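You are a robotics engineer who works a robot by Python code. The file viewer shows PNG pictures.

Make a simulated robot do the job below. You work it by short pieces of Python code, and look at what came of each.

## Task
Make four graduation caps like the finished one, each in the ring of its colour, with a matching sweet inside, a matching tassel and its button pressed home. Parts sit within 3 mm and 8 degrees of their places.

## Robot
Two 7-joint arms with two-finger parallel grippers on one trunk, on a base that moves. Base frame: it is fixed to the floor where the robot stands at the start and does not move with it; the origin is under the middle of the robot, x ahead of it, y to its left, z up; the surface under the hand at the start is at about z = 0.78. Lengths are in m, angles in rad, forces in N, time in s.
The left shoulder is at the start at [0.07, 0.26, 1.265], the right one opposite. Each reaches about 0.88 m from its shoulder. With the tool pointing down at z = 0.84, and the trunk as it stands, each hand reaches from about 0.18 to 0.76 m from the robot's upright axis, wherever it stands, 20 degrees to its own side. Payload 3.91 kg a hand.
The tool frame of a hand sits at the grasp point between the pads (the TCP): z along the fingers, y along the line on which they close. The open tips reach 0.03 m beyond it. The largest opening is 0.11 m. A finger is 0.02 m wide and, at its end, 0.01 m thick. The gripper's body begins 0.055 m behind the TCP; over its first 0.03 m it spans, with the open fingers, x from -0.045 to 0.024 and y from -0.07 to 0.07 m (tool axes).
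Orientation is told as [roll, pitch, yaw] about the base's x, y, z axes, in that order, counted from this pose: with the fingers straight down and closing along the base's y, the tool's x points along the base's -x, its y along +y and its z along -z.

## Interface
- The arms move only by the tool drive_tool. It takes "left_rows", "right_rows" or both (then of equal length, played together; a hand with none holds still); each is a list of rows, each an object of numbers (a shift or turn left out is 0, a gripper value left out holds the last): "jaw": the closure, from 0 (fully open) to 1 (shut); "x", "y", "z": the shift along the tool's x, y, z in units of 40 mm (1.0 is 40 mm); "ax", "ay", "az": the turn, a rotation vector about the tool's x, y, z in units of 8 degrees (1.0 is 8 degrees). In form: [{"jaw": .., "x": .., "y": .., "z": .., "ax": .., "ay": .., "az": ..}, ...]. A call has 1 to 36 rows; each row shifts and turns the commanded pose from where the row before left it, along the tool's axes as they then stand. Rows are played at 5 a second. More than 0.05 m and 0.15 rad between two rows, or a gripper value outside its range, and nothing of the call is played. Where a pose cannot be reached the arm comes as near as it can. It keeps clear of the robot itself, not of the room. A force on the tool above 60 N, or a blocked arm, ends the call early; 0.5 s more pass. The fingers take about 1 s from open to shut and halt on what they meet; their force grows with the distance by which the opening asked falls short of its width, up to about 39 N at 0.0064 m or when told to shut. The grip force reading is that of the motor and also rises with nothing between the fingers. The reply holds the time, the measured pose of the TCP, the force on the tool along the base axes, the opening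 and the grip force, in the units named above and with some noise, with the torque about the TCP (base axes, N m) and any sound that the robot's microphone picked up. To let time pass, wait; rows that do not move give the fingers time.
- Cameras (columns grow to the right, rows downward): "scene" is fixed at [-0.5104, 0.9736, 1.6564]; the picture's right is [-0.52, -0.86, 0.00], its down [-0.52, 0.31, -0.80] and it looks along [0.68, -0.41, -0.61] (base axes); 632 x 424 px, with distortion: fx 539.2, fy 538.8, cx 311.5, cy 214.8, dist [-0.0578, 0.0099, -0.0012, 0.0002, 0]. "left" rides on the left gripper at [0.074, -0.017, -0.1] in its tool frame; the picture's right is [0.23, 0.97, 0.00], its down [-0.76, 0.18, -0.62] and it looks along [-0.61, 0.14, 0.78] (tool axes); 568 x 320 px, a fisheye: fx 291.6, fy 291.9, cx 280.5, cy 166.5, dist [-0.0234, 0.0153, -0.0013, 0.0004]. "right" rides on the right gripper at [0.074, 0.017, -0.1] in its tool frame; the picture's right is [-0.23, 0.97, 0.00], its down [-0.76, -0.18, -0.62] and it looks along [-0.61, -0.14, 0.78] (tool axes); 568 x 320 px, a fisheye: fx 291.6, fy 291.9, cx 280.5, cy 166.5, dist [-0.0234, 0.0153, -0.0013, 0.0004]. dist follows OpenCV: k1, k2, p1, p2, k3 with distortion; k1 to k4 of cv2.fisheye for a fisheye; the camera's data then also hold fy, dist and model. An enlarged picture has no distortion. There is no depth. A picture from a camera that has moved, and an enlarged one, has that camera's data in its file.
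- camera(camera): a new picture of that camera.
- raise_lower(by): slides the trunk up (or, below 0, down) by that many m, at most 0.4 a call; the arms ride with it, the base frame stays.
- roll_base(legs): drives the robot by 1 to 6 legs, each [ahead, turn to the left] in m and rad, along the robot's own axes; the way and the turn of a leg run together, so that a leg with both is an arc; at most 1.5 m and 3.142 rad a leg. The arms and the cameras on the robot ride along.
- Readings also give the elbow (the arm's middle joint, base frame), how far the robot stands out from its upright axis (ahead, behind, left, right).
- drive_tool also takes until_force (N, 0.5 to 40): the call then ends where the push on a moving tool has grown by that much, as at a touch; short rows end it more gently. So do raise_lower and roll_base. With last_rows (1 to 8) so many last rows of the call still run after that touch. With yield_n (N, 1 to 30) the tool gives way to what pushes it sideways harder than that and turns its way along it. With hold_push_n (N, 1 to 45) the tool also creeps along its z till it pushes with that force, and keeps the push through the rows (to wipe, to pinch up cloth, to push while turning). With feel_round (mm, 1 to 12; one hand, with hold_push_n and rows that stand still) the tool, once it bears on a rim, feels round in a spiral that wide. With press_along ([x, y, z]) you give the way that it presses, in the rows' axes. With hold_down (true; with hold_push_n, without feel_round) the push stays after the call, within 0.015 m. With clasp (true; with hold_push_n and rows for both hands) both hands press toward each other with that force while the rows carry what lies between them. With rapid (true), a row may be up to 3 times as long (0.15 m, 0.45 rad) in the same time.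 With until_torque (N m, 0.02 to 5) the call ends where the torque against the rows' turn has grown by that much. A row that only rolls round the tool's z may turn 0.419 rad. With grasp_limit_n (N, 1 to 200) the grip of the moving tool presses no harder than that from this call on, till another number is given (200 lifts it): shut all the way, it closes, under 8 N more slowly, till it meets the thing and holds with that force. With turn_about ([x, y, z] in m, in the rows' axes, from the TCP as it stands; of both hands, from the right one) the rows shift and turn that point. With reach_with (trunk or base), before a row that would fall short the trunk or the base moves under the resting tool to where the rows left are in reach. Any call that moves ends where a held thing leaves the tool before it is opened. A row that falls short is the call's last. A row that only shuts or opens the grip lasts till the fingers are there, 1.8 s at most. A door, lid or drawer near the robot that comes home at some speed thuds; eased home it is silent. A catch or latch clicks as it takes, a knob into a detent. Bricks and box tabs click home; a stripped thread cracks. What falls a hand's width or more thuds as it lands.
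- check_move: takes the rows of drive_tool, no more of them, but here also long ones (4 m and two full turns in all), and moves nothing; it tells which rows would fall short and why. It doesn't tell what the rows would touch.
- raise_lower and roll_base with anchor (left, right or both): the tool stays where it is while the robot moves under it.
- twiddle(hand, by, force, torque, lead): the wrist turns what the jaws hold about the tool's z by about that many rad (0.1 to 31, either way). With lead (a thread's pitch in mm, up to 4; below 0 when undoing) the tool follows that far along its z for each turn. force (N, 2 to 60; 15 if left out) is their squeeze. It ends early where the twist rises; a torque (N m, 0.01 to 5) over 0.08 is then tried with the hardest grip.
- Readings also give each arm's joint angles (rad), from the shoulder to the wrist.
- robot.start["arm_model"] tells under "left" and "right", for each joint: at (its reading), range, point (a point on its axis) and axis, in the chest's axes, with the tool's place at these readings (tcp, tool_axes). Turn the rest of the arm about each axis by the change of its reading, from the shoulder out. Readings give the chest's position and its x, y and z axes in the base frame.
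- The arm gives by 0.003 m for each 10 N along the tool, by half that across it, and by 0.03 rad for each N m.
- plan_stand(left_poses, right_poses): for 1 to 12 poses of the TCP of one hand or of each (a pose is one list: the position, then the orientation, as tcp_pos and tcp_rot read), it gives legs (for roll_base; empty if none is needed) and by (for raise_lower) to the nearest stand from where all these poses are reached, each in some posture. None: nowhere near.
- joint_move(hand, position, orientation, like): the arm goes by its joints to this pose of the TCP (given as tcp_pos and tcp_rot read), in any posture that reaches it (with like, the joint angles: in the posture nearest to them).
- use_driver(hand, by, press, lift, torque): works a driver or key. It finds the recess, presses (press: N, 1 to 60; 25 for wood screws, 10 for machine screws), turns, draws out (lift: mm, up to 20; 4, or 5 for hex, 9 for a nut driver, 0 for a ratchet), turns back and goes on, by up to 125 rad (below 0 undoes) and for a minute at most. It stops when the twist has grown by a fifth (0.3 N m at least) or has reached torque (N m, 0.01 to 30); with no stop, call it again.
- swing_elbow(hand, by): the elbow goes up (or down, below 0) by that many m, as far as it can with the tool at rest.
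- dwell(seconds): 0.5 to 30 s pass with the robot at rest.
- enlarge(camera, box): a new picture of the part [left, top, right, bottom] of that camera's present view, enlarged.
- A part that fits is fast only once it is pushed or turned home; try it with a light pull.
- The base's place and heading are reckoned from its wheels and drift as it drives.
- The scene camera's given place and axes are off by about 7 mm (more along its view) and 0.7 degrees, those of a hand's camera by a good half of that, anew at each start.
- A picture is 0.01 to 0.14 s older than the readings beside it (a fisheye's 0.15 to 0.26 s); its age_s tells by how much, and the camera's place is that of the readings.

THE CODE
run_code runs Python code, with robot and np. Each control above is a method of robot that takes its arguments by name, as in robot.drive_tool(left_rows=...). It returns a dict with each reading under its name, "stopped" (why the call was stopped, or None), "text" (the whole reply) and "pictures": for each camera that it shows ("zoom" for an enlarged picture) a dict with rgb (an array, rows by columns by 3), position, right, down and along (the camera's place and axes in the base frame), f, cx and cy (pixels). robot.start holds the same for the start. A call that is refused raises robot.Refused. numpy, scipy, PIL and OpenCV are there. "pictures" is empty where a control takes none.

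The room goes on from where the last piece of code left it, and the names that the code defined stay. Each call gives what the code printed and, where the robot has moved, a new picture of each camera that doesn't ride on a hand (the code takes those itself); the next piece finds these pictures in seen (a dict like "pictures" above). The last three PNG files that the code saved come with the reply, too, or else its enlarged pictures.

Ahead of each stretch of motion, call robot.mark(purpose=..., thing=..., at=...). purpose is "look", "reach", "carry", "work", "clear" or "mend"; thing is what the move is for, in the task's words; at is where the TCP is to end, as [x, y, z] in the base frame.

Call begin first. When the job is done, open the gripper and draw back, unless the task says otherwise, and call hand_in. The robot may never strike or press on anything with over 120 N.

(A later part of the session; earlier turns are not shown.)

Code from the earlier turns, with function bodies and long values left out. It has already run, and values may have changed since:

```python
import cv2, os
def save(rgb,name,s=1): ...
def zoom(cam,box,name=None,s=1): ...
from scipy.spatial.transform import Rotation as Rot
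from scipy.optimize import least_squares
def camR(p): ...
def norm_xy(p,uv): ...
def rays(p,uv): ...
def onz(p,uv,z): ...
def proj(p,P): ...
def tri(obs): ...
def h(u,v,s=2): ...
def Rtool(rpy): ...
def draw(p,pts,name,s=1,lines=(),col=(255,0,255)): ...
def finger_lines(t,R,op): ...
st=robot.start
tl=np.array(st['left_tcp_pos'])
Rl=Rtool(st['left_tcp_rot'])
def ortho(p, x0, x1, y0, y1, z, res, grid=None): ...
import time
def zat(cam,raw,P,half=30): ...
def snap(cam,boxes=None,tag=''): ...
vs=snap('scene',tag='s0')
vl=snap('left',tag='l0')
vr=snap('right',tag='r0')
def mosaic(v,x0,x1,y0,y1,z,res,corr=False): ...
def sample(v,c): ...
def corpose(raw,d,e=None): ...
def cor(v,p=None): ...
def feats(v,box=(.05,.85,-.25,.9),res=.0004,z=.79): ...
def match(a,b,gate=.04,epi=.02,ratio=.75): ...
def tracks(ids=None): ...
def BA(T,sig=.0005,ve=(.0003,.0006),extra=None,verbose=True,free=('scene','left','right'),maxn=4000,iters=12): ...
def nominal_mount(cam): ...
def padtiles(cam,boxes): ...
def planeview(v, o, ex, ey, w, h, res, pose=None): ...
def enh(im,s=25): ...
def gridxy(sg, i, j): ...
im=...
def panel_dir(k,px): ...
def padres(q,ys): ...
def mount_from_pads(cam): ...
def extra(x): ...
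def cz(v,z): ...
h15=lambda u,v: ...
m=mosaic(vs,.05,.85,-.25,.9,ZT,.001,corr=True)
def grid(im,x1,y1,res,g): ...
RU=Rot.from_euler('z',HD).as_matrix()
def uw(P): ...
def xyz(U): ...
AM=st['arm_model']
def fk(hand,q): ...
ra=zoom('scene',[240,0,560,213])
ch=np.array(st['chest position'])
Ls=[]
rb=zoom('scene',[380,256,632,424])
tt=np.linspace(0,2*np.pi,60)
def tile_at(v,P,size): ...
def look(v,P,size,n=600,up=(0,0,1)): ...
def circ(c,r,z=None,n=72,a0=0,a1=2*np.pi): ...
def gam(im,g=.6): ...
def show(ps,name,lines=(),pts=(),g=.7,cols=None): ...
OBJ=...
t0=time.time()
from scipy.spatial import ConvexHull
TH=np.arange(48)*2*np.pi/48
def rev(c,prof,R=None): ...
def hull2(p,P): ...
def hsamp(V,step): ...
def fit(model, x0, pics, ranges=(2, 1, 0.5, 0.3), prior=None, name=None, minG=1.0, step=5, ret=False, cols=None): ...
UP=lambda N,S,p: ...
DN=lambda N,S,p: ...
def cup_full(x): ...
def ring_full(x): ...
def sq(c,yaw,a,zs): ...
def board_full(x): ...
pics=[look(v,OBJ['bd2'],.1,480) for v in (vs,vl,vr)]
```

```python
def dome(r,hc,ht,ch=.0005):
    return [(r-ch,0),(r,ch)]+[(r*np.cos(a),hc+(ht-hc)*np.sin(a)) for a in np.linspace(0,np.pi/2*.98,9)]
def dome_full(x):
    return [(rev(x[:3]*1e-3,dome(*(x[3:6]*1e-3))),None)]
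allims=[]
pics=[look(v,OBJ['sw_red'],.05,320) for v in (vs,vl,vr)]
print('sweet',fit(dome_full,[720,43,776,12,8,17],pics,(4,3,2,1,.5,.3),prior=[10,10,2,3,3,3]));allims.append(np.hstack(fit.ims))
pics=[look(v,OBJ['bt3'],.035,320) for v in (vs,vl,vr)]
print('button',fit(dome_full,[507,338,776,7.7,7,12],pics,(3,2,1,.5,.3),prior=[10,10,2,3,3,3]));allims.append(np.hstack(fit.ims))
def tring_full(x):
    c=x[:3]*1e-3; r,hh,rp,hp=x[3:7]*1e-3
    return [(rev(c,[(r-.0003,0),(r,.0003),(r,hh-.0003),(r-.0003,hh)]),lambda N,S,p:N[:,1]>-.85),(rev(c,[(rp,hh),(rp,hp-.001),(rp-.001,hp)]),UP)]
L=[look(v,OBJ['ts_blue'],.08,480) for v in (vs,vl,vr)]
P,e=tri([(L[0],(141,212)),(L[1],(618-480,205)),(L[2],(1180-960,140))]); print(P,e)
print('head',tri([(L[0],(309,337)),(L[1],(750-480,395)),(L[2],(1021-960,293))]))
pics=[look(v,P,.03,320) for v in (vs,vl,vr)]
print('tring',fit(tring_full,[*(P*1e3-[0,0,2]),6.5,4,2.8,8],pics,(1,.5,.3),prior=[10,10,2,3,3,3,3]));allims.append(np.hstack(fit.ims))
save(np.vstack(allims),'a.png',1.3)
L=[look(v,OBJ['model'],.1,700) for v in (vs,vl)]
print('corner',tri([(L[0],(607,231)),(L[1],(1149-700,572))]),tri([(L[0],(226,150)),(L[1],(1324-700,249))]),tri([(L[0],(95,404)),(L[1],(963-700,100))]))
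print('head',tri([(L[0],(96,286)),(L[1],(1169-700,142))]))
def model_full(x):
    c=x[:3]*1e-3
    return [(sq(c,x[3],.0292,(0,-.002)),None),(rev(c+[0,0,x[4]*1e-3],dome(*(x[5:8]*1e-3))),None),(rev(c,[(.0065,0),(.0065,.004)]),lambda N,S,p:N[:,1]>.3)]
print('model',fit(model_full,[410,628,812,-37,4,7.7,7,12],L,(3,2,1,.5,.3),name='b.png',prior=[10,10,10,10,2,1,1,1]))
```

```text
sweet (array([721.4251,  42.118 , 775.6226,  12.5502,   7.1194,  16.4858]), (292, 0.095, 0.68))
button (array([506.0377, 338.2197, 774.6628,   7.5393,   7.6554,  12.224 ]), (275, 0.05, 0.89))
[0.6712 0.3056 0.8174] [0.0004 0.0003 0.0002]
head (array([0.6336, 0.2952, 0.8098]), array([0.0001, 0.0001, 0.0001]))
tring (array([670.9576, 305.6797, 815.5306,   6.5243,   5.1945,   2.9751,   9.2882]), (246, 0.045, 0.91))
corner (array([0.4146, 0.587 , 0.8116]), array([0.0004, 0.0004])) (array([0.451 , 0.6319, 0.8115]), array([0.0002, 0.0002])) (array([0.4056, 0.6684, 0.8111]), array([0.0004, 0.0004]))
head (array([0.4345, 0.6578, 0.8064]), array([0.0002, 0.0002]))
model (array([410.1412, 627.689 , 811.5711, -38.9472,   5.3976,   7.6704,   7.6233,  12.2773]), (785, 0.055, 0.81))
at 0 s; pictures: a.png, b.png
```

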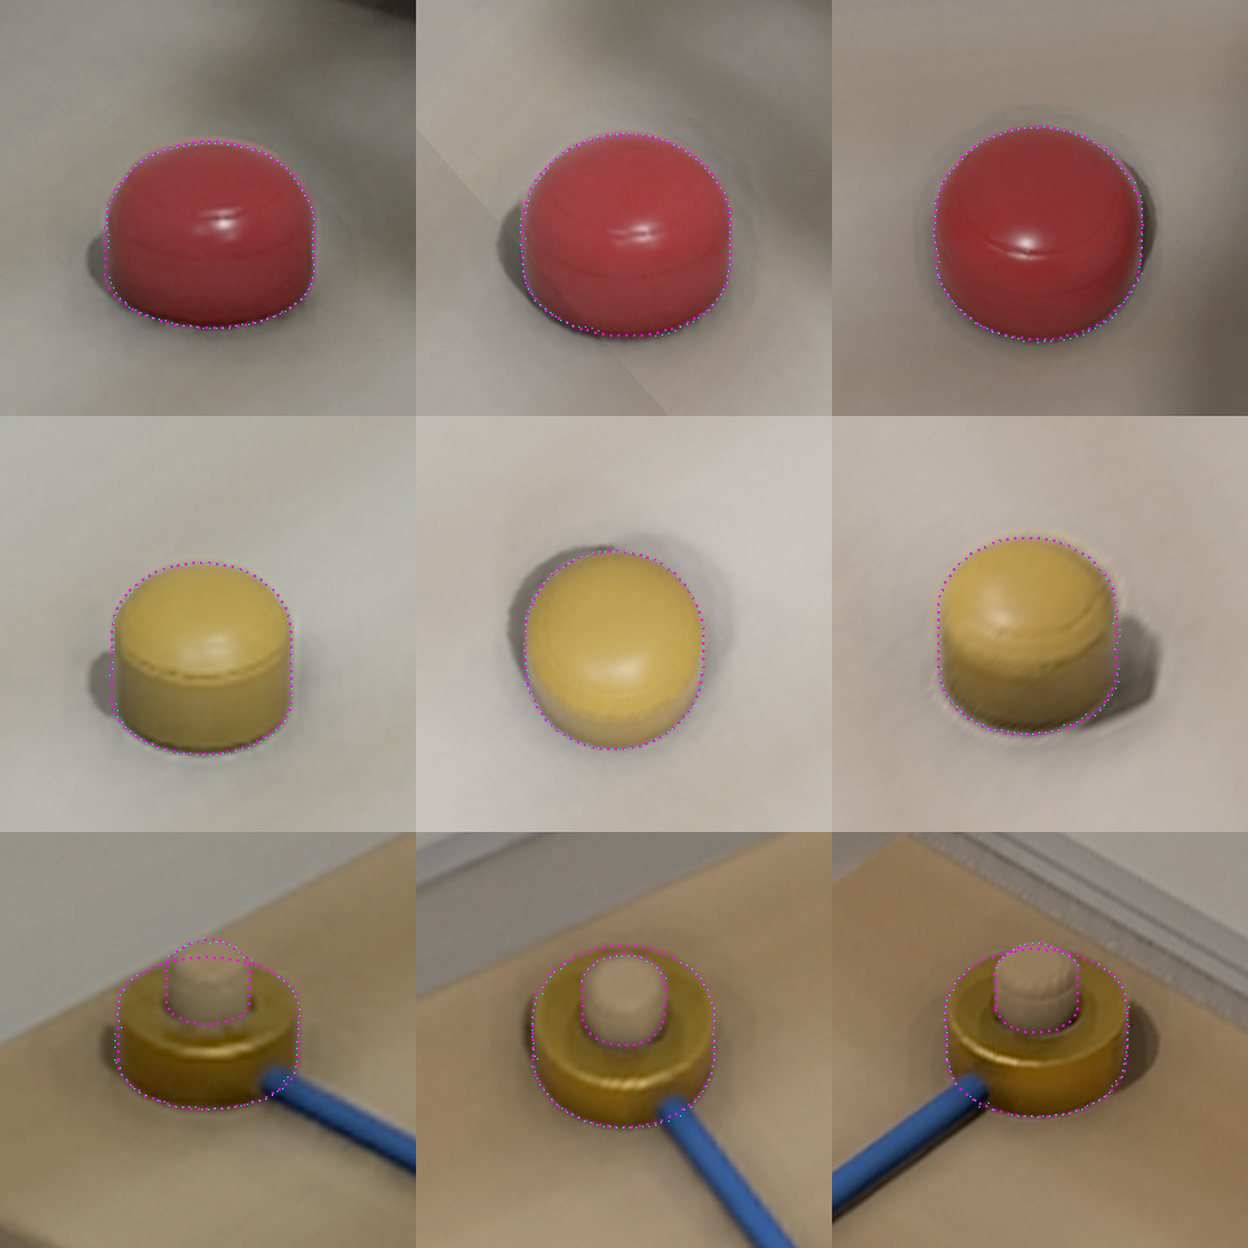

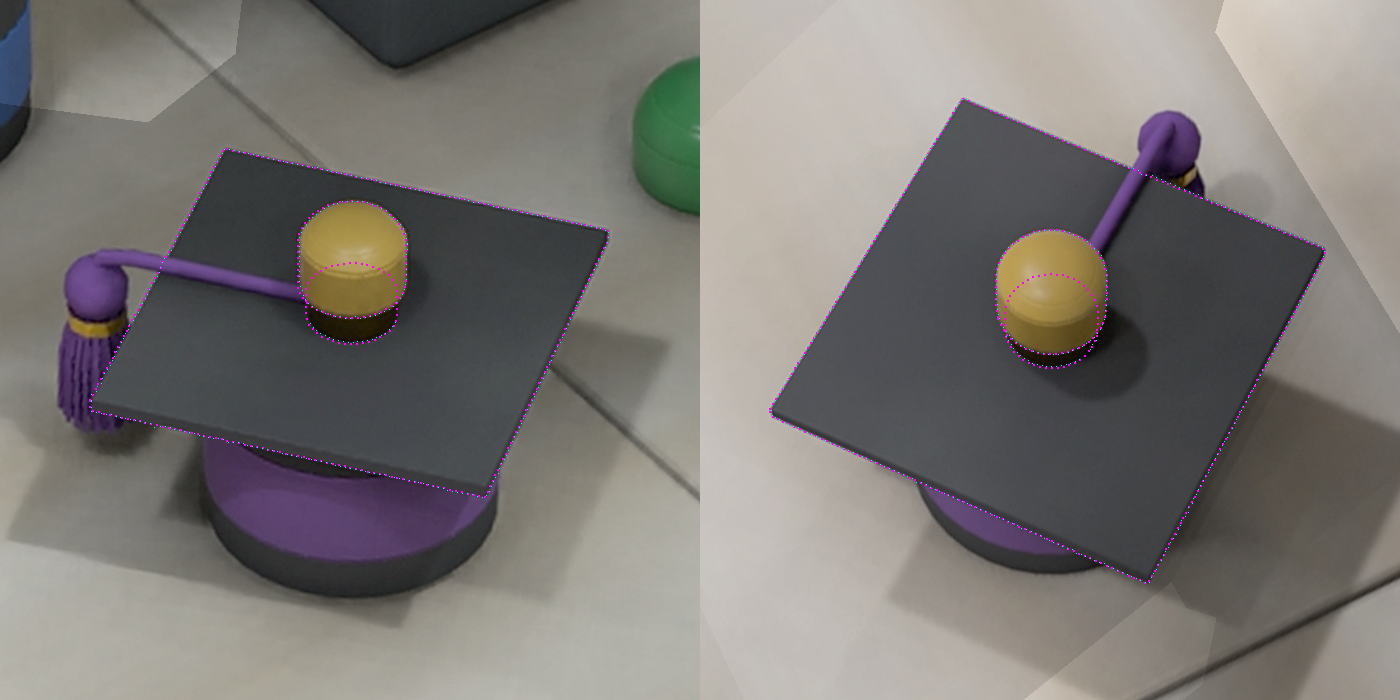

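```python
def m_cup(x): return [(rev(x[:3]*1e-3,[(.0204,0),(.0212,.0008),(.0212,.0334),(.0204,.0342)]),None)]
def m_sweet(x): return [(rev(x[:3]*1e-3,dome(.01255,.0073,.0165)),None)]
def m_button(x): return [(rev(x[:3]*1e-3,dome(.0076,.0076,.0122)),None)]
def m_board(x):
    c=x[:3]*1e-3; return [(sq(c,x[3],.0292,(0,-.002)),None),(rev(c,[(.00295,0),(.00295,.0113),(.002,.0123)]),None)]
def m_ring(x):
    c=x[:3]*1e-3; return [(rev(c,[(.0291,0)]),lambda N,S,p:N[:,1]<.2),(rev(c,[(.0291,0),(.0291,-.006)]),DN),(rev(c,[(.0227,0)]),lambda N,S,p:N[:,1]>.8)]
def m_tring(x):
    c=x[:3]*1e-3; r=.0065;hh=.0051
    return [(rev(c,[(r-.0003,0),(r,.0003),(r,hh-.0003),(r-.0003,hh)]),None)]
W={}; allims=[]
def vis_ok(v,P):
    p=look(v,P,.02,20); return p['rgb'].min()>0
skip={('bt4','left'),('ts_white','left'),('ts_green','left'),('ts_green','right'),('cup_white','right'),('r_red','left'),('r_green','left'),('r_green','right'),('bt2','scene')}
T0=np.array([670.96,305.68,815.5])
for k,P in OBJ.items():
    if k=='model': continue
    P=np.array(P); x=P*1e3; pr=[10,10,.7]
    if k.startswith('cup'): m,sz,x[2]=m_cup,.075,775.4
    if k.startswith('sw'): m,sz,x[2]=m_sweet,.05,775.4
    if k.startswith('bt'): m,sz,x[2]=m_button,.035,775.4
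    if k.startswith('r_'): m,sz=m_ring,.08; x=x+[-5,3,6.9]; P=x*1e-3
    if k.startswith('bd'): m,sz=m_board,.1; x=np.r_[x[:2],784.8,{'bd1':9,'bd2':20,'bd3':22,'bd4':11}[k]]; pr=[10,10,.7,10]
    if k.startswith('ts'): m,sz=m_tring,.03; x=T0-['blue','red','white','green'].index(k[3:])*54*RU[:,1]; P=x*1e-3+[0,0,.002]
    pics=[look(v,P,sz,240) for v in (vs,vl,vr) if vis_ok(v,P) and (k,v['cam']) not in skip]
    x,info=fit(m,x,pics,(5,3,2,1,.5) if k[:2] not in('ts','bt') else (2,1.5,1,.5),prior=pr,step=4); W[k]=x
    print(k,x.round(1),info,uw(x[:3]).round(0)); allims+=fit.ims
while len(allims)%8: allims.append(allims[0]*0)
im=np.vstack([np.hstack(allims[i:i+8]) for i in range(0,len(allims),8)]); save(im,'a.png',.8)
```

```text
cup_green [328.7 563.8 775.8] (129, 0.086, 0.64) [468. 455. 776.]
cup_blue [517.6 661.8 776. ] (129, 0.119, 0.6) [677. 498. 776.]
cup_white [427.3  17.2 775.1] (256, 0.129, 0.54) [416. -98. 775.]
cup_red [ 589.1 -105.3  775.4] (254, 0.108, 0.67) [ 539. -260.  775.]
Traceback (most recent call last):
  File "code26", line 27, in <module>
    x,info=fit(m,x,pics,(5,3,2,1,.5) if k[:2] not in('ts','bt') else (2,1.5,1,.5),prior=pr,step=4); W[k]=x
           ~~~^^^^^^^^^^^^^^^^^^^^^^^^^^^^^^^^^^^^^^^^^^^^^^^^^^^^^^^^^^^^^^^^^^^^^^^^^^^^^^^^^^^^
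  File "code24", line 52, in fit
    o=least_squares(res2,x,jac=jac,max_nfev=15); x=o.x
  File "code24", line 48, in res2
    r=res(x); s=max(rg/5,.06); r=np.sign(r)*s*np.sqrt(np.log1p((r/s)**2))/.3
  File "code24", line 46, in res
    return np.concatenate(r)
           ~~~~~~~~~~~~~~^^^
ValueError: need at least one array to concatenate
at 0 s; pictures: none, as the robot has not moved
```

```python
def fit(model,x0,pics,ranges=(2,1,.5,.3),prior=None,name=None,minG=1.0,step=5):
    x=np.array(x0,float); x00=x.copy()
    G=[cv2.GaussianBlur(255*((p['rgb'].astype(np.float32)+4)/259)**.6,(0,0),1.0) for p in pics]
    VAL=[cv2.erode((p['rgb'].max(2)>0).astype(np.uint8),np.ones((5,5))) for p in pics]
    c0=model(x)[0][0].mean(0)
    mmpx=[np.linalg.norm(c0-p['position'])/p['f']*1e3 for p in pics]
    for rg in ranges:
        E=[]
        for k,p in enumerate(pics):
            for j,(P,mask) in enumerate(model(x)):
                V,eq=hull2(p,P); S=hsamp(V,step); N=eq[np.argmax(S@eq[:,:2].T+eq[:,2],1),:2]
                ok=(S>8).all(1)&(S[:,0]<p['rgb'].shape[1]-8)&(S[:,1]<p['rgb'].shape[0]-8)
                if mask is not None: ok&=mask(N,S,p)
                for O in p.get('occ',()):
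                    _,eo=hull2(p,O); ok&=(S@eo[:,:2].T+eo[:,2]).max(1)>(.4+rg*.5)/mmpx[k]
                S=S[ok];N=N[ok]
                if len(S)==0: continue
                rp=max(rg/mmpx[k],2.5); t=np.arange(-rp-1,rp+1.01,.5); T=np.c_[-N[:,1],N[:,0]]
                prof=0
                for o in (-2,2,0):
                    Q=(S[:,None,:]+t[None,:,None]*N[:,None,:]+o*T[:,None,:]).astype(np.float32)
                    prof=prof+cv2.remap(G[k],Q[...,0],Q[...,1],cv2.INTER_CUBIC,borderMode=cv2.BORDER_REPLICATE)/3
                val=cv2.remap(VAL[k],Q[...,0],Q[...,1],cv2.INTER_NEAREST,borderMode=cv2.BORDER_REPLICATE).min(1)>0
                g=np.linalg.norm(prof[:,2:]-prof[:,:-2],axis=2); tt=t[1:-1]
                pk=np.zeros_like(g); pk[:,1:-1]=g[:,1:-1]*((g[:,1:-1]>=g[:,2:])&(g[:,1:-1]>g[:,:-2]))
                i=np.argmax(pk*np.exp(-.5*(tt/rp)**2),1); n=np.arange(len(S)); good=(pk[n,i]>minG)&val; i=np.clip(i,1,len(tt)-2)
                a,b,c=g[n,i-1],g[n,i],g[n,i+1]; off=np.clip(.5*(a-c)/np.minimum(a-2*b+c,-1e-6),-1,1)*.5
                E.append((k,j,(S+(tt[i]+off)[:,None]*N)[good],np.sqrt(np.minimum(b[good]/6,1))))
        def res(x):
            M=model(x); r=[]
            for k,j,Q,w in E:
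                _,eq=hull2(pics[k],M[j][0]); r.append((Q@eq[:,:2].T+eq[:,2]).max(1)*mmpx[k]*w)
            return np.concatenate(r)
        def res2(x):
            r=res(x); s=max(rg/5,.06); r=np.sign(r)*s*np.sqrt(np.log1p((r/s)**2))/.3
            return np.r_[r,(x-x00)/np.array(prior if prior is not None else np.full(len(x),10.))]
        def jac(x):
            r0=res2(x); return np.array([(res2(x+.01*np.eye(len(x))[i])-r0)/.01 for i in range(len(x))]).T
        o=least_squares(res2,x,jac=jac,max_nfev=15); x=o.x
    r=res(x); info=(len(r),float(np.median(np.abs(r)).round(3)),float(np.mean(np.abs(r)<.15).round(2)))
    ims_=[]
    for k,p in enumerate(pics):
        im=gam(p['rgb'],.7).copy()
        for j,(P,mask) in enumerate(model(x)):
            V,eq=hull2(p,P)
            for q in hsamp(V,6): 
                if 0<=q[0]<im.shape[1]-1 and 0<=q[1]<im.shape[0]-1: im[int(q[1]):int(q[1])+2,int(q[0]):int(q[0])+2]=(255,0,255)
        for kk,j,Q,w in E:
            if kk==k:
                for q in Q:
                    if 0<=q[0]<im.shape[1]-1 and 0<=q[1]<im.shape[0]-1: im[int(round(q[1])),int(round(q[0]))]=(0,255,255)
        ims_.append(im)
    fit.ims=ims_; fit.sd=np.sqrt(np.diag(np.linalg.inv(o.jac.T@o.jac)))
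    if name: save(np.hstack(ims_),name)
    return x,info
def vis_ok(v,P):
    p=look(v,P,.02,20); return p['rgb'].max(2).min()>0
def sheet(ims_,name,cols,s=1):
    ims_=list(ims_)
    while len(ims_)%cols: ims_.append(ims_[0]*0)
    save(np.vstack([np.hstack(ims_[i:i+cols]) for i in range(0,len(ims_),cols)]),name,s)
W={}; allims=[]
for k,P in OBJ.items():
    if k=='model': continue
    P=np.array(P); x=P*1e3; pr=[10,10,.7]
    if k.startswith('cup'): m,sz,x[2]=m_cup,.075,775.4
    if k.startswith('sw'): m,sz,x[2]=m_sweet,.05,775.4
    if k.startswith('bt'): m,sz,x[2]=m_button,.035,775.4
    if k.startswith('r_'): m,sz=m_ring,.08; x=x+[-5,3,6.9]; P=x*1e-3
    if k.startswith('bd'): m,sz=m_board,.1; x=np.r_[x[:2],784.8,{'bd1':9,'bd2':20,'bd3':22,'bd4':11}[k]]; pr=[10,10,.7,10]
    if k.startswith('ts'): m,sz=m_tring,.03; x=T0-['blue','red','white','green'].index(k[3:])*54*RU[:,1]; P=x*1e-3+[0,0,.002]
    pics=[look(v,P,sz,240) for v in (vs,vl,vr) if vis_ok(v,P) and (k,v['cam']) not in skip]
    x,info=fit(m,x,pics,(5,3,2,1,.5) if k[:2] not in('ts','bt') else (2,1.5,1,.5),prior=pr,step=4); W[k]=x
    print(k,x.round(1),info,uw(x[:3]).round(0)); allims+=fit.ims
sheet(allims,'a.png',8,.8)
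```

```text
cup_green [329.1 563.6 775.4] (249, 0.096, 0.65) [469. 454. 775.]
cup_blue [518.  661.7 775.8] (256, 0.132, 0.54) [677. 498. 776.]
cup_white [427.3  17.2 775.1] (256, 0.129, 0.53) [416. -98. 775.]
cup_red [ 589.1 -105.3  775.4] (379, 0.104, 0.63) [ 539. -260.  775.]
bd1 [535.2 759.6 785.5  12.5] (279, 0.078, 0.66) [720. 588. 786.]
bd2 [476.7 412.4 785.2  20.4] (377, 0.094, 0.7) [570. 269. 785.]
bd3 [758.4 -48.3 785.6  22.9] (412, 0.126, 0.57) [ 717. -250.  786.]
bd4 [460.9 -82.3 785.3  11.9] (370, 0.134, 0.54) [ 422. -203.  785.]
sw_green [462.4 549.4 775.4] (194, 0.101, 0.65) [593. 405. 775.]
sw_red [721.4  42.1 775.5] (287, 0.106, 0.61) [ 706. -153.  776.]
sw_blue [ 471.1 -179.4  775.4] (275, 0.123, 0.55) [ 405. -299.  775.]
sw_white [ 98.  590.8 775.5] (98, 0.084, 0.71) [253. 543. 775.]
bt1 [387.5 528.9 774.5] (176, 0.076, 0.77) [515. 405. 774.]
bt2 [572.8 444.2 774.8] (175, 0.069, 0.77) [671. 274. 775.]
bt3 [506.1 338.2 774.7] (266, 0.069, 0.78) [578. 190. 775.]
bt4 [601.9 252.1 774.8] (179, 0.062, 0.89) [648.  81. 775.]
ts_blue [671.  305.7 815.5] (235, 0.059, 0.77) [728. 114. 816.]
ts_red [683.9 254.3 817.4] (212, 0.147, 0.5) [727.  61. 817.]
ts_white [701.3 202.1 816. ] (84, 0.128, 0.6) [730.   6. 816.]
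ts_green [715.4 148.8 815.6] (56, 0.089, 0.68) [729. -49. 816.]
r_red [328.  430.4 797.8] (146, 0.073, 0.76) [432. 326. 798.]
r_green [362.  339.7 797.8] (142, 0.073, 0.74) [440. 230. 798.]
r_blue [396.9 248.5 797.1] (422, 0.146, 0.51) [449. 133. 797.]
r_white [430.8 158.1 797.1] (466, 0.127, 0.6) [457.  36. 797.]
at 0 s; pictures: a.png
```

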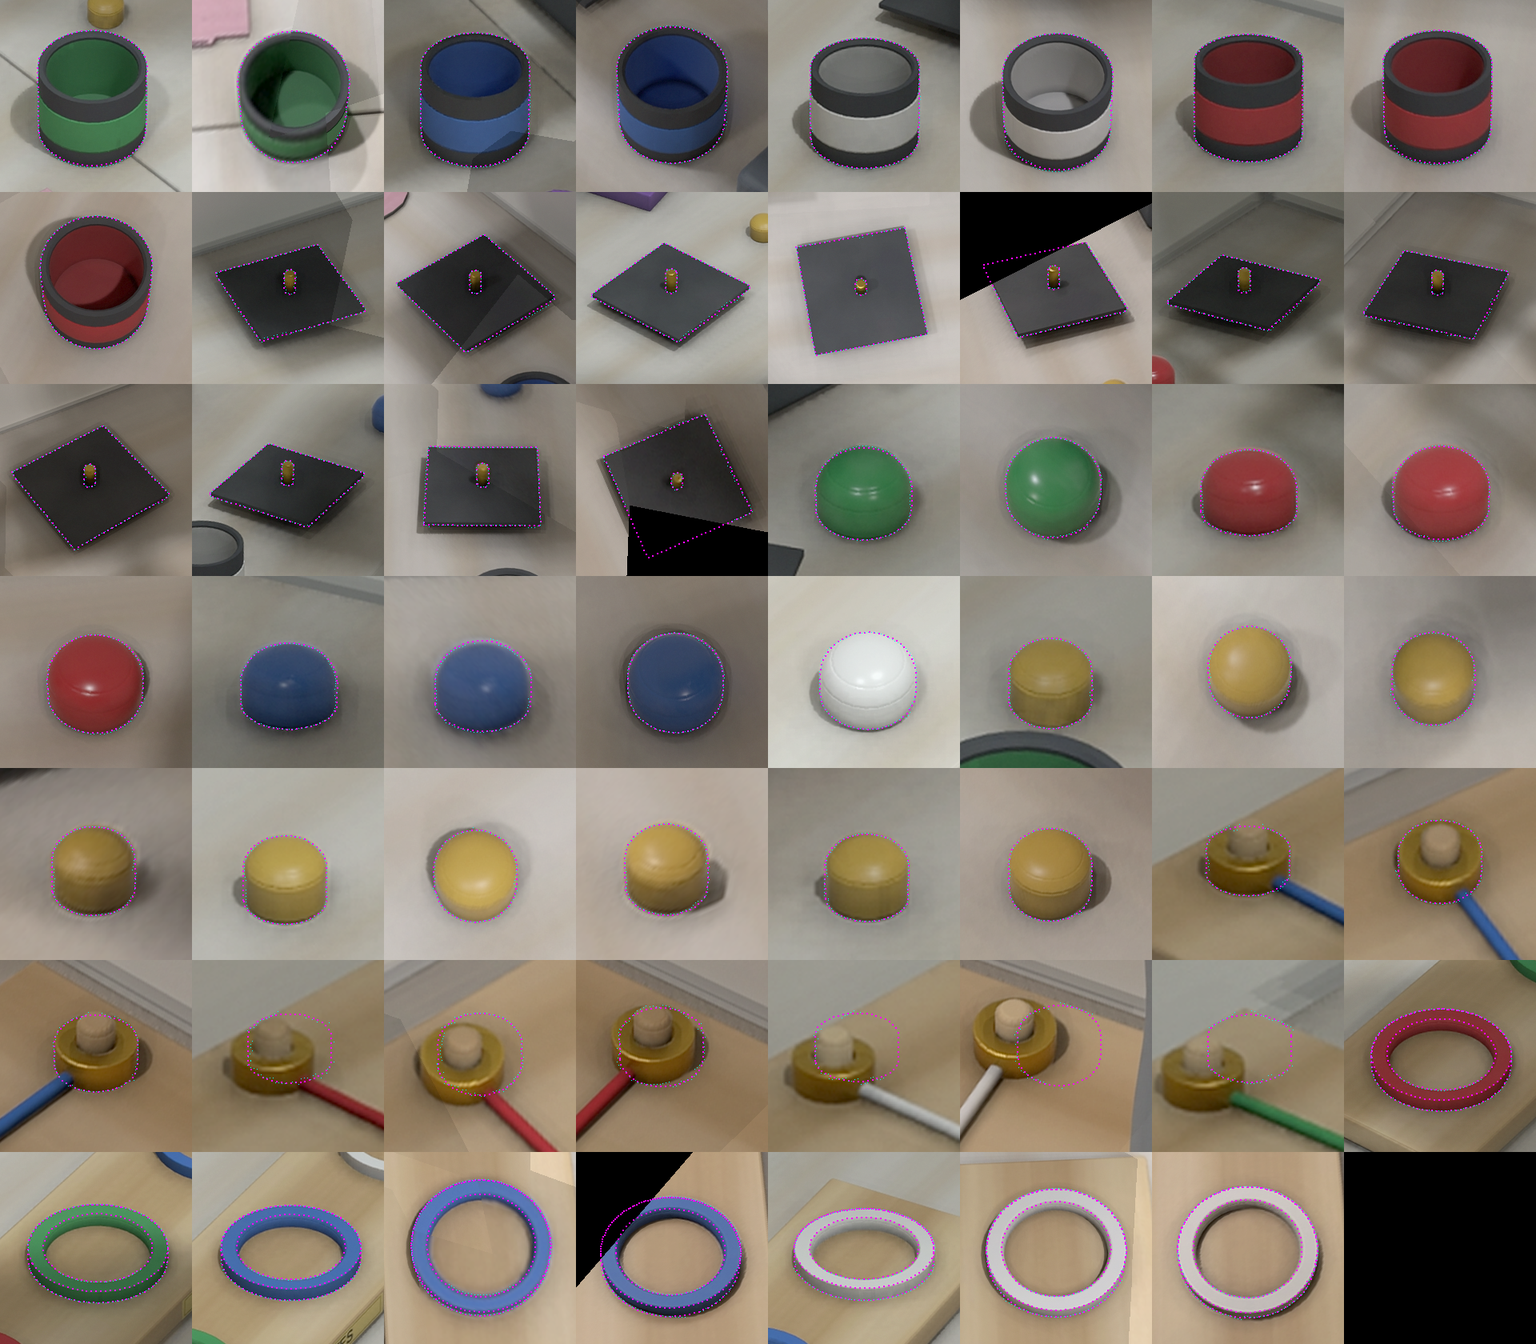

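```python
ZT=.7752
allims=[]
for i,c in enumerate(['blue','red','white','green']):
    k='ts_'+c; x=T0-i*50*RU[:,1]; P=x*1e-3+[0,0,.002]
    pics=[look(v,P,.03,240) for v in (vs,vl,vr) if vis_ok(v,P) and (k,v['cam']) not in skip]
    x,info=fit(m_tring,x,pics,(1.5,1,.5),prior=[10,10,.3],step=4); W[k]=x; print(k,x.round(1),info,uw(x).round(1)); allims+=fit.ims
sheet(allims,'a.png',5)
Pb=np.array([.58,.55,.82])
LB=[look(v,Pb,.3,700) for v in (vs,vl)]
show(LB,'b.png',g=.5)
Pw=xyz([.76,.06,.79])
LW=[look(v,Pw,.2,520) for v in (vs,vl,vr)]
show(LW,'c.png',g=.7,lines=[[xyz([u,w,ZT]) for w in (-.1,.3)] for u in (.784,)])
```

```text
ts_blue [671.  305.7 815.5] (232, 0.06, 0.8) [728.5 114.  815.5]
ts_red [684.5 257.1 815.5] (241, 0.08, 0.78) [728.4  63.5 815.5]
ts_white [698.  208.5 815.6] (157, 0.077, 0.74) [728.4  13.1 815.6]
ts_green [711.9 159.9 815.5] (74, 0.054, 0.84) [728.6 -37.4 815.5]
at 0 s; pictures: a.png, b.png, c.png
```

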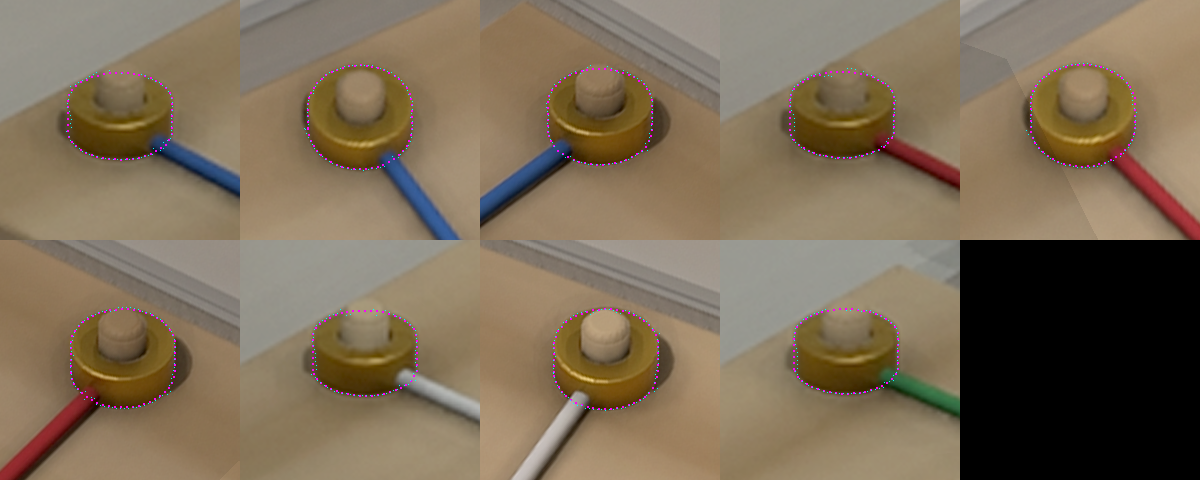

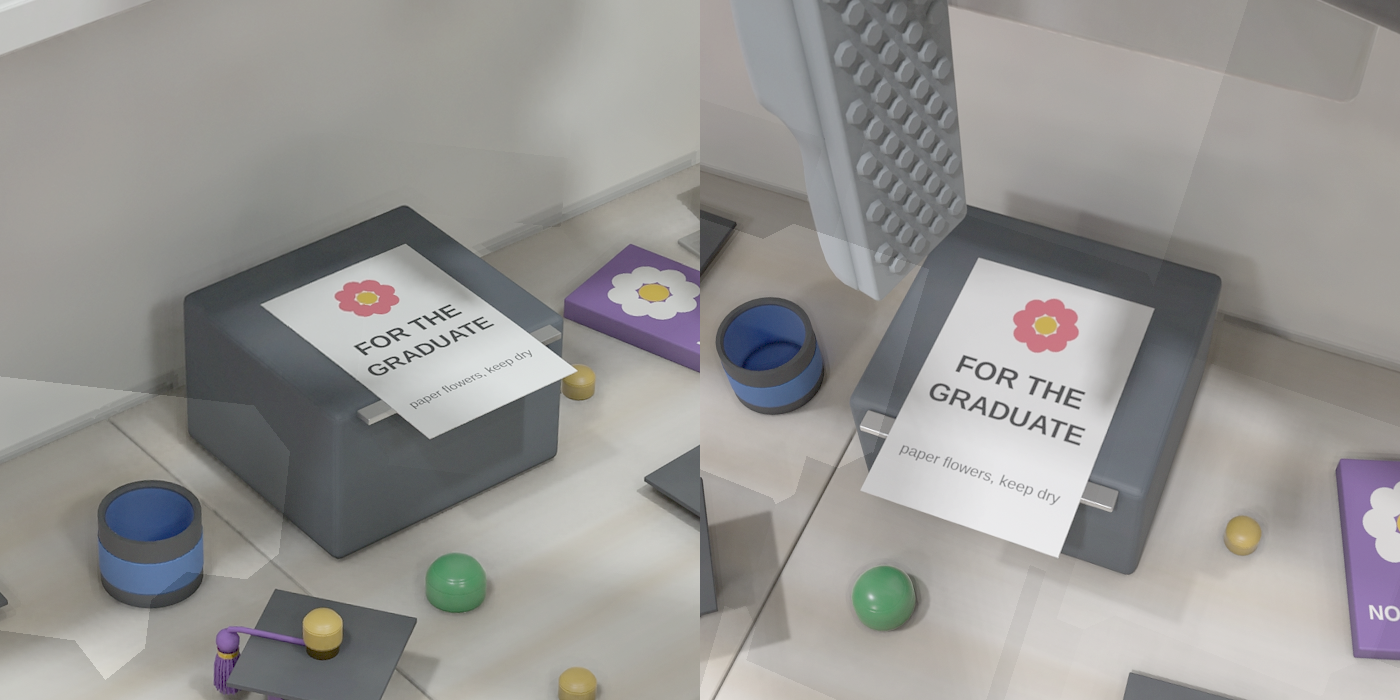

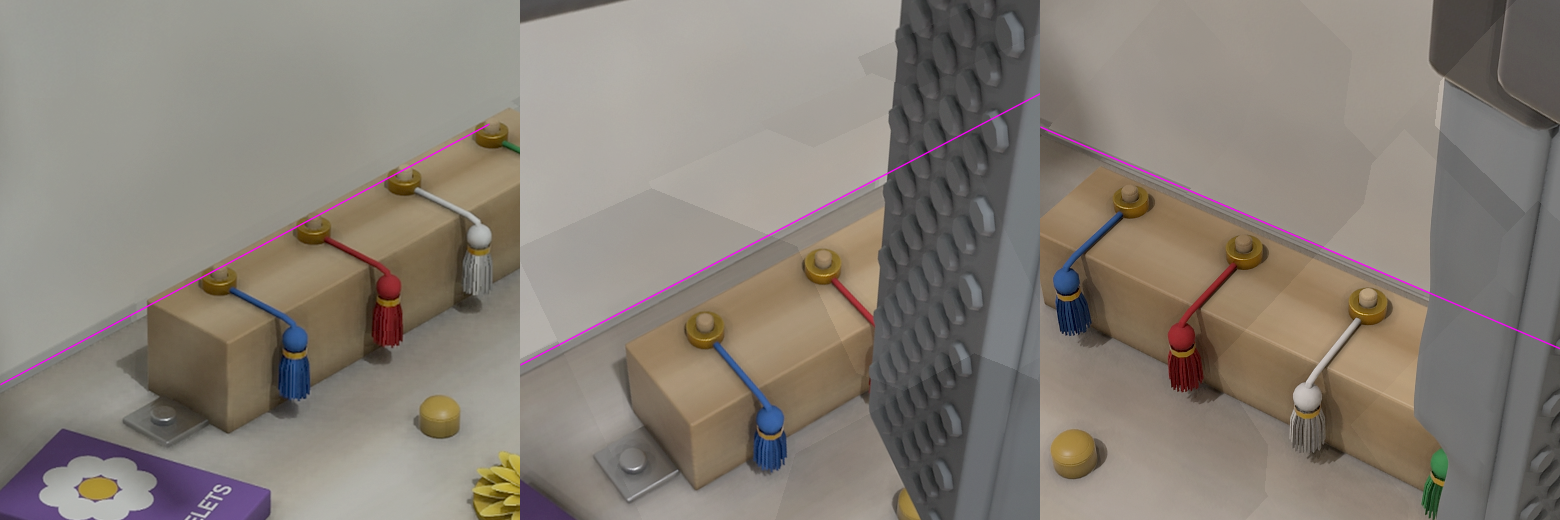

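```python
for nm,a,b in (('card FL',(429,438),(861-700,490)),('card FR',(576,371),(1059-700,558)),('card BR',(406,244),(1154-700,309)),('card BL',(261,304),(979-700,258)),('box top BR',(405,207),(1220-700,277)),('box bot FR',(555,458),(1132-700,574)),('bar L',(368,420),(860-700,427)),('bar R',(560,335),(1115-700,507))):
    P,e=tri([(LB[0],a),(LB[1],b)]); print(nm,uw(P),e)
print('bot FL',uw(onz(LB[0],(339,558),ZT)),'bot BL',uw(onz(LB[0],(189,437),ZT)))
for nm,px in (('note L',(565,322)),): print(nm,uw(onz(LB[0],px,ZT)))
# hand outline from scene camera on plane x_tool=+0.01 and y
tile_at(vs,tl+[0,0,.07],.25)
im=planeview(vs,tl+np.array([-.01,.12,.26]),[0,-1,0],[0,0,-1],.24,.32,.0003)
im=gam(im,.6)
for a in range(0,im.shape[1],100): cv2.line(im,(a,0),(a,im.shape[0]),(0,255,255),1)
for a in range(0,im.shape[0],100): cv2.line(im,(0,a),(im.shape[1],a),(0,255,255),1)
save(im,'a.png')
im=planeview(vl,tl+Rl@np.array([.01,-.09,.04]),Rl[:,1],-Rl[:,2],.18,.11,.00015); im=gam(im,.6)
for a in range(0,im.shape[1],67): cv2.line(im,(a,0),(a,im.shape[0]),(0,255,255),1)
for a in range(0,im.shape[0],67): cv2.line(im,(0,a),(im.shape[1],a),(0,255,255),1)
save(im,'b.png')
```

```text
card FL [0.6053 0.4102 0.8502] [0. 0.]
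card FR [0.6055 0.3333 0.8495] [0.0002 0.0002]
card BR [0.7197 0.3335 0.8512] [0.0001 0.0001]
card BL [0.7201 0.4101 0.8513] [0.0001 0.0001]
box top BR [0.7471 0.3129 0.848 ] [0.0002 0.0002]
box bot FR [0.6403 0.3126 0.7741] [0.0002 0.0002]
bar L [0.6296 0.4222 0.85  ] [0.0001 0.0001]
bar R [0.6314 0.3208 0.848 ] [0.0003 0.0003]
bot FL [0.6402 0.429  0.7752] bot BL [0.7461 0.4314 0.7752]
note L [0.7148 0.2445 0.7752]
at 0 s; pictures: a.png, b.png
```

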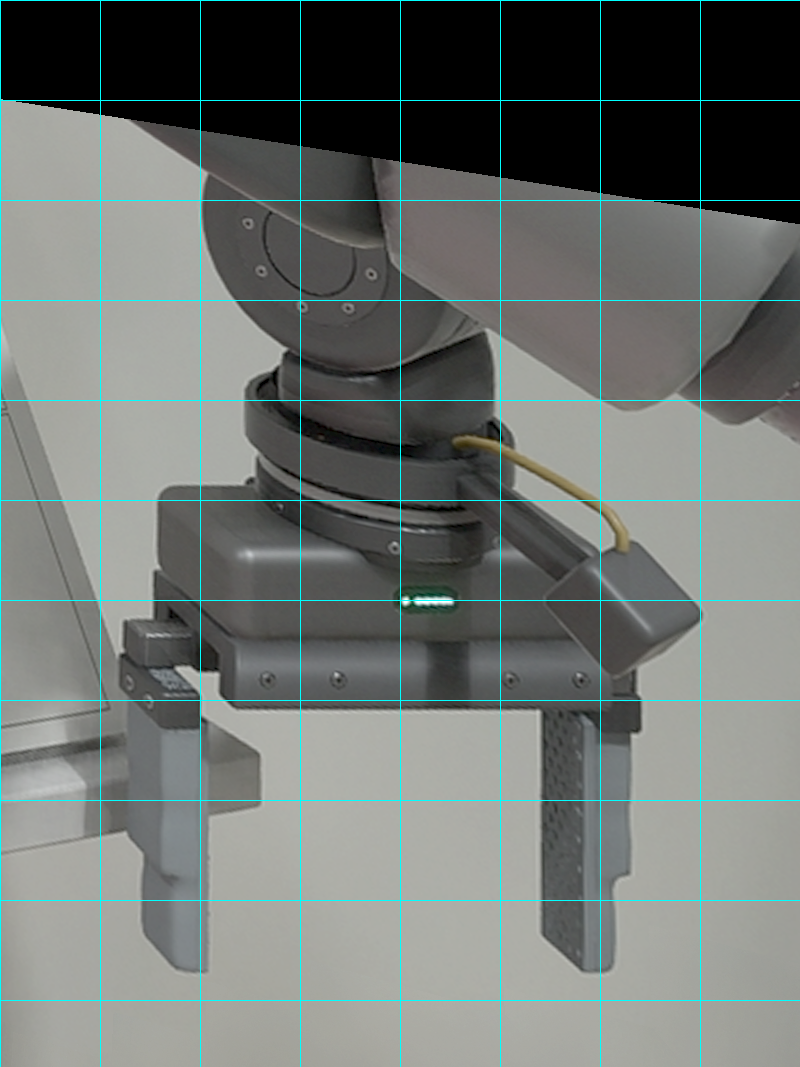

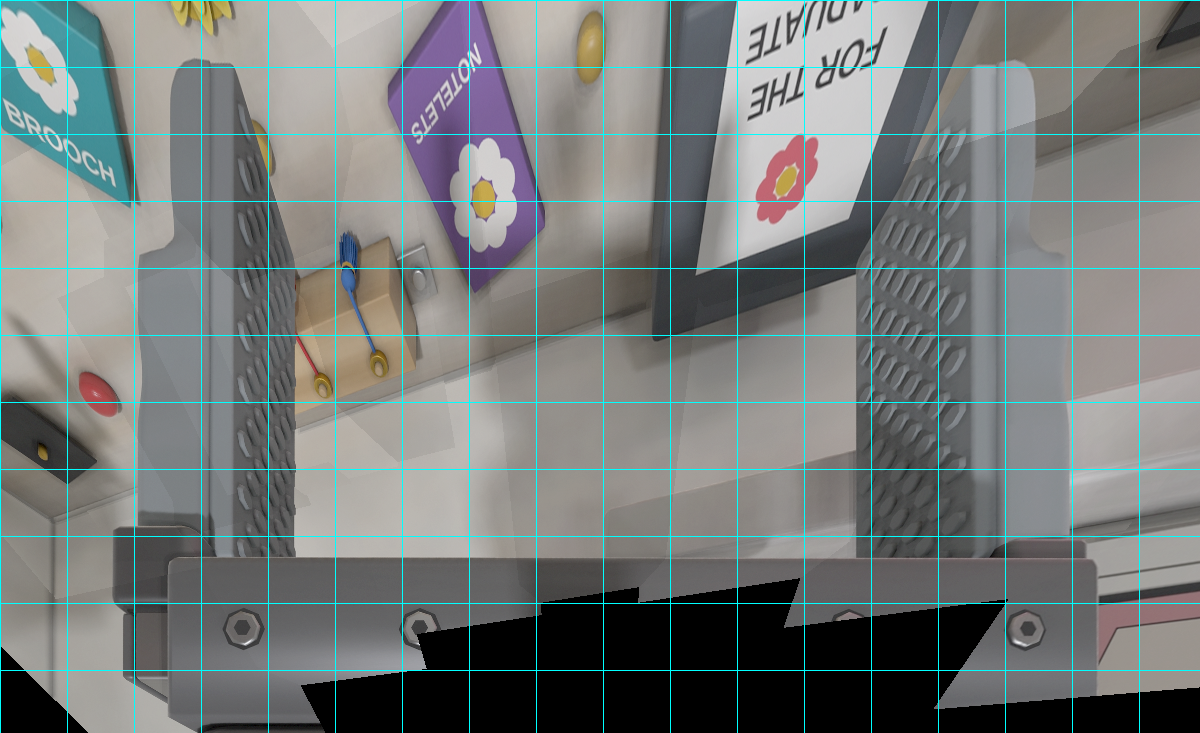

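```python
LIM=np.array(AM['left']['range'])
def rotm(a,t):
    c,s=np.cos(t),np.sin(t); x,y,z=a; C=1-c
    return np.array([[c+x*x*C,x*y*C-z*s,x*z*C+y*s],[y*x*C+z*s,c+y*y*C,y*z*C-x*s],[z*x*C-y*s,z*y*C+x*s,c+z*z*C]])
KP={};
for hd in ('left','right'):
    s=1 if hd=='left' else -1
    KP[hd]=(np.array([[.0698,.188*s,0],[.0698,.26*s,0],[.0698,.26*s,-.1135],[.1008,.26*s,-.3784],[.0698,.26*s,-.6105],[.0698,.26*s,-.688],[.0698,.26*s,-.743]]),
            np.array([[0,-1,0],[s,0,0],[0,0,s],[0,-1,0],[s,0,0],[0,-1,0],[0,0,s]],float),np.array([.0698,.26*s,-.878]))
def FK(q,hd='left'):
    Pp,Ax,tc=KP[hd]; R=np.eye(3); t=np.zeros(3); pts=np.zeros((7,3));axs=np.zeros((7,3))
    for i in range(7):
        pts[i]=R@Pp[i]+t; axs[i]=R@Ax[i]; Ri=rotm(Ax[i],q[i]); t=R@(Pp[i]-Ri@Pp[i])+t; R=R@Ri
    return R@tc+t,R*np.array([-1,1,-1.]),pts,axs
for hd in KP: print(FK(AM[hd]['at'],hd)[0],AM[hd]['tcp'])
def rv(R):
    v=np.array([R[2,1]-R[1,2],R[0,2]-R[2,0],R[1,0]-R[0,1]])/2; s=np.linalg.norm(v); c=(np.trace(R)-1)/2
    if s<1e-6 and c<0: return Rot.from_matrix(R).as_rotvec()
    return v*(np.arctan2(s,c)/s if s>1e-9 else 1)
def IK(q,t,R,hd='left',qref=None,kn=.15,it=60):
    q=np.array(q,float); mid=LIM.mean(1); hw=(LIM[:,1]-LIM[:,0])/2
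    for k in range(it):
        tt,RR,P,A=FK(q,hd); e=np.r_[t-tt,.3*rv(R@RR.T)]
        J=np.vstack([np.cross(A,tt-P).T,.3*A.T]); Ji=J.T@np.linalg.inv(J@J.T+1e-5*np.eye(6))
        x=(q-mid)/hw; g=-x**7*1.0 if qref is None else (qref-q)-x**15
        dq=Ji@e+(kn if k<it-8 else 0)*(np.eye(7)-Ji@J)@g; m=np.abs(dq).max()
        if m>.3: dq*=.3/m
        q=np.clip(q+dq,LIM[:,0],LIM[:,1])
        if m<2e-4 and np.linalg.norm(e)<1e-4: break
    tt,RR,P,A=FK(q,hd)
    return q,np.linalg.norm(np.r_[t-tt,.3*rv(R@RR.T)])
def Rz(a): return rotm((0,0,1),np.deg2rad(a))
def Rroom(psi,lean=0,side=0): return Rz(psi)@rotm((0,1,0),-np.deg2rad(lean))@rotm((1,0,0),np.deg2rad(side))@np.diag([-1,1,-1.])
BOX={'backwall':((.784,-2,0),(2,2,3)),'rightwall':((-2,-2,0),(2,-.364,3)),'shelf':((.562,.275,1.119),(.8,.765,1.7)),
     'table':((.343,-.4,.72),(.8,.5,.7755)),'table2':((.217,.455,.72),(.8,1.4,.778)),'box':((.64,.311,.7),(.75,.432,.851)),'card':((.604,.318,.846),(.72,.424,.852))}
def dbox(P,b):
    lo,hi=np.array(b[0]),np.array(b[1]); d=np.maximum(lo-P,P-hi); return np.linalg.norm(np.maximum(d,0),axis=-1)+np.minimum(d.max(-1),0)
def armsph(q,hd='left'):
    t,R,P,A=FK(q,hd); S=[]
    for a,b,r,n in ((1,2,.075,2),(2,3,.062,5),(3,4,.056,6),(4,5,.05,2)):
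        for s in np.linspace(0,1,n): S.append(np.r_[P[a]*(1-s)+P[b]*s,r])
    S.append(np.r_[P[6],.042]); return np.array(S),t,R
def handsph(op=.06,hd='left'):
    S=[(x,y,z,.002) for x in (-.043,.022) for y in np.linspace(-.068,.068,7) for z in (-.057,-.075,-.105)]
    S+=[(.082,-.019*(1 if hd=='left' else -1),-.11,.026),(0,0,-.135,.042),(0,0,-.19,.05)]
    for sg in (1,-1):
        for x in (-.009,.009):
            for z in np.linspace(.0,-.05,6): S+=[(x,sg*(op/2+.001),z,.001),(x,sg*(op/2+.015),z,.001)]
            for z in (.029,.02,.01): S+=[(x,sg*(op/2+.001),z,.001),(x,sg*(op/2+.009),z,.001)]
    return np.array(S)
def clear_arm(q,stand,hd='left'):
    S,t,R=armsph(q,hd); P=S[:,:3]@Rz(stand[2]).T+[stand[0],stand[1],stand[3]]
    d={k:(dbox(P,b)-S[:,3]).min() for k,b in BOX.items()}; k=min(d,key=d.get); return d[k],k
def clear_hand(t,R,op,skip=('table','table2')):
    S=handsph(op); P=S[:,:3]@R.T+t
    d={k:(dbox(P,b)-S[:,3]).min() for k,b in BOX.items() if k not in skip}; k=min(d,key=d.get); return d[k],k
def tipto(Ptip,R): return np.array(Ptip)-R[:,2]*.03
def solve(Ptip,R,stand,q0=None):
    Rs=Rz(stand[2]); t=Rs.T@(tipto(Ptip,R)-[stand[0],stand[1],stand[3]])
    q,e=IK(q0 if q0 is not None else [.5,.6,-.5,1.3,.3,-1.4,0],t,Rs.T@R)
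    return q,e
U={k:uw(x[:3])*1e-3 for k,x in W.items()}
def tp(k,z): return np.r_[U[k][:2],z]
TASK=[('bd1',tp('bd1',.78),-3,20),('cup_blue',tp('cup_blue',.79),0,15),('bd3',tp('bd3',.78),7,20),('bd3b',tp('bd3',.78),-83,20),('sw_red',tp('sw_red',.78),-20,15),('ts_green',tp('ts_green',.818),0,10),('cup_red',tp('cup_red',.79),-40,0),('sw_blue',tp('sw_blue',.78),-80,15),('sw_white',tp('sw_white',.78),40,0),
('r_red20',tp('r_red',.83),5,20),('r_green20',tp('r_green',.83),5,20),('r_green0',tp('r_green',.80),5,0),('r_white20',tp('r_white',.83),5,20)]
def report(stand,T=TASK):
    print('stand',stand,'shoulder',(Rz(stand[2])@[.07,.26,0]+[stand[0],stand[1],stand[3]]).round(3))
    for nm,P,psi,le in T:
        R=Rroom(psi,le); q,e=solve(P,R,stand); el=Rz(stand[2])@FK(q)[2][3]+[stand[0],stand[1],stand[3]]
        c=clear_arm(q,stand); print('%10s e=%.3f'%(nm,e),q.round(2),'marg %.2f'%np.minimum(q-LIM[:,0],LIM[:,1]-q).min(),'el',el.round(2),'clr %.3f %s'%c)
for s in ((.12,.02,-10,1.265),(.12,.03,-15,1.22),(.15,.03,-15,1.3)): report(s)
```

```text
[ 0.4291  0.4068 -0.1363] [0.4291, 0.4067, -0.1362]
[ 0.5553 -0.0088 -0.238 ] [0.5553, -0.0091, -0.2379]
stand (0.12, 0.02, -10, 1.265) shoulder [0.234 0.264 1.265]
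       bd1 e=0.000 [ 0.48  0.32  1.05  1.22 -0.46 -1.52 -0.5 ] marg 0.48 el [0.43 0.38 0.96] clr 0.079 backwall
  cup_blue e=0.000 [ 0.34  0.12  0.84  1.62 -0.08 -1.73 -0.6 ] marg 0.28 el [0.39 0.31 0.92] clr 0.066 shelf
       bd3 e=0.188 [ 0.99 -0.4  -0.72  0.19  0.01 -1.13  1.19] marg 0.00 el [0.5  0.05 1.1 ] clr 0.010 backwall
      bd3b e=0.106 [ 1.07 -0.4  -0.    0.03 -0.02 -0.93 -0.82] marg 0.00 el [0.52 0.06 1.13] clr -0.006 backwall
    sw_red e=0.000 [ 0.64 -0.31 -0.58  0.97 -0.03 -1.43  0.51] marg 0.09 el [0.44 0.09 1.  ] clr 0.076 backwall
  ts_green e=0.000 [ 0.62 -0.17 -0.56  1.23  0.46 -1.73  0.29] marg 0.23 el [0.45 0.14 0.98] clr 0.042 backwall
   cup_red e=0.129 [ 0.57 -0.4  -0.67  0.88 -0.12 -1.67  0.44] marg 0.00 el [0.41 0.07 0.99] clr 0.088 table
   sw_blue e=0.064 [ 0.26 -0.4  -0.97  1.25 -0.14 -1.53 -0.04] marg 0.00 el [0.31 0.08 0.94] clr 0.087 table
  sw_white e=0.021 [-0.33 -0.06  1.22  2.15  0.64 -2.01 -0.91] marg 0.00 el [0.12 0.29 0.9 ] clr 0.114 table2
   r_red20 e=0.029 [-0.59  0.4  -0.13  2.51  0.67 -1.65 -0.03] marg 0.00 el [0.09 0.43 0.96] clr 0.150 table
 r_green20 e=0.020 [-0.23  0.68 -0.67  2.51  0.13 -1.78  1.03] marg 0.00 el [0.23 0.49 0.96] clr 0.121 table2
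  r_green0 e=0.027 [-0.15  0.47 -0.55  2.38  0.66 -2.01  0.31] marg 0.00 el [0.23 0.42 0.92] clr 0.084 table2
 r_white20 e=0.021 [ 0.33  0.28 -1.24  2.25  0.12 -2.01  1.39] marg 0.00 el [0.38 0.32 0.92] clr 0.079 table
stand (0.12, 0.03, -15, 1.22) shoulder [0.255 0.263 1.22 ]
       bd1 e=0.000 [ 0.48  0.31  1.17  1.43 -0.31 -1.71 -0.69] marg 0.30 el [0.46 0.36 0.91] clr 0.063 card
  cup_blue e=0.000 [ 0.32  0.17  0.9   1.77  0.04 -1.89 -0.69] marg 0.12 el [0.41 0.31 0.88] clr 0.038 table
       bd3 e=0.091 [ 1.01 -0.4  -0.72  0.36 -0.16 -1.27  1.35] marg 0.00 el [0.5  0.02 1.06] clr 0.035 backwall
      bd3b e=0.000 [ 0.96 -0.37 -0.23  0.47 -0.58 -1.16 -0.19] marg 0.03 el [0.51 0.05 1.04] clr 0.026 backwall
    sw_red e=0.000 [ 0.62 -0.26 -0.58  1.17  0.27 -1.61  0.28] marg 0.14 el [0.45 0.09 0.94] clr 0.076 backwall
  ts_green e=0.000 [ 0.63 -0.08 -0.54  1.42  0.41 -1.9   0.39] marg 0.11 el [0.48 0.16 0.93] clr 0.042 backwall
   cup_red e=0.092 [ 0.59 -0.4  -0.72  1.05  0.21 -1.82  0.21] marg 0.00 el [0.41 0.05 0.95] clr 0.100 rightwall
   sw_blue e=0.056 [ 0.29 -0.4  -0.98  1.38  0.13 -1.67 -0.21] marg 0.00 el [0.32 0.07 0.9 ] clr 0.065 table
  sw_white e=0.080 [-0.45 -0.04  1.28  2.27  0.73 -2.01 -0.91] marg 0.00 el [0.11 0.32 0.87] clr 0.097 table2
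   r_red20 e=0.110 [-0.71  0.47 -0.04  2.51  0.57 -1.73  0.19] marg 0.00 el [0.11 0.48 0.94] clr 0.103 table
 r_green20 e=0.095 [-0.23  0.74 -0.67  2.51  0.14 -1.94  1.14] marg 0.00 el [0.28 0.51 0.93] clr 0.090 table2
  r_green0 e=0.045 [ 0.17  0.81 -1.11  2.51  1.06 -2.01  0.58] marg 0.00 el [0.38 0.49 0.95] clr 0.105 table2
 r_white20 e=0.096 [ 0.43  0.27 -1.28  2.39  0.21 -2.01  1.44] marg 0.00 el [0.43 0.29 0.88] clr 0.047 table
stand (0.15, 0.03, -15, 1.3) shoulder [0.285 0.263 1.3  ]
       bd1 e=0.000 [ 0.37  0.29  1.27  1.3  -0.55 -1.51 -0.53] marg 0.50 el [0.45 0.36 0.97] clr 0.079 backwall
  cup_blue e=0.000 [ 0.26  0.06  1.05  1.69 -0.1  -1.68 -0.7 ] marg 0.32 el [0.41 0.28 0.94] clr 0.066 shelf
       bd3 e=0.078 [ 0.82 -0.4  -0.8   0.45  0.04 -1.23  1.24] marg 0.00 el [0.5  0.03 1.08] clr 0.054 backwall
      bd3b e=0.007 [ 0.88 -0.4  -0.25  0.33 -0.32 -0.98 -0.43] marg 0.00 el [0.52 0.04 1.1 ] clr 0.022 backwall
    sw_red e=0.000 [ 0.53 -0.24 -0.62  1.08  0.11 -1.42  0.47] marg 0.16 el [0.45 0.11 1.  ] clr 0.076 backwall
  ts_green e=0.000 [ 0.5  -0.09 -0.59  1.36  0.51 -1.72  0.33] marg 0.28 el [0.47 0.16 0.98] clr 0.042 backwall
   cup_red e=0.083 [ 0.51 -0.4  -0.7   0.91 -0.12 -1.61  0.52] marg 0.00 el [0.42 0.05 1.02] clr 0.097 rightwall
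   sw_blue e=0.023 [ 0.26 -0.4  -1.01  1.2  -0.19 -1.44  0.12] marg 0.00 el [0.34 0.07 0.98] clr 0.075 rightwall
  sw_white e=0.000 [-0.29 -0.15  1.44  2.04  0.76 -1.96 -1.2 ] marg 0.05 el [0.18 0.27 0.94] clr 0.125 table2
   r_red20 e=0.009 [-0.79  0.63 -0.37  2.51  0.81 -1.33  0.26] marg 0.00 el [0.15 0.52 1.06] clr 0.162 table
 r_green20 e=0.003 [-0.33  0.76 -0.68  2.51 -0.3  -1.66  1.6 ] marg 0.00 el [0.28 0.52 1.02] clr 0.162 shelf
  r_green0 e=0.000 [-0.35  0.47 -0.52  2.38  0.67 -1.89  0.37] marg 0.12 el [0.23 0.44 0.97] clr 0.113 shelf
 r_white20 e=0.000 [ 0.3   0.34 -1.35  2.23  0.06 -2.01  1.64] marg 0.00 el [0.42 0.33 0.95] clr 0.114 table
at 0 s; pictures: none, as the robot has not moved
```

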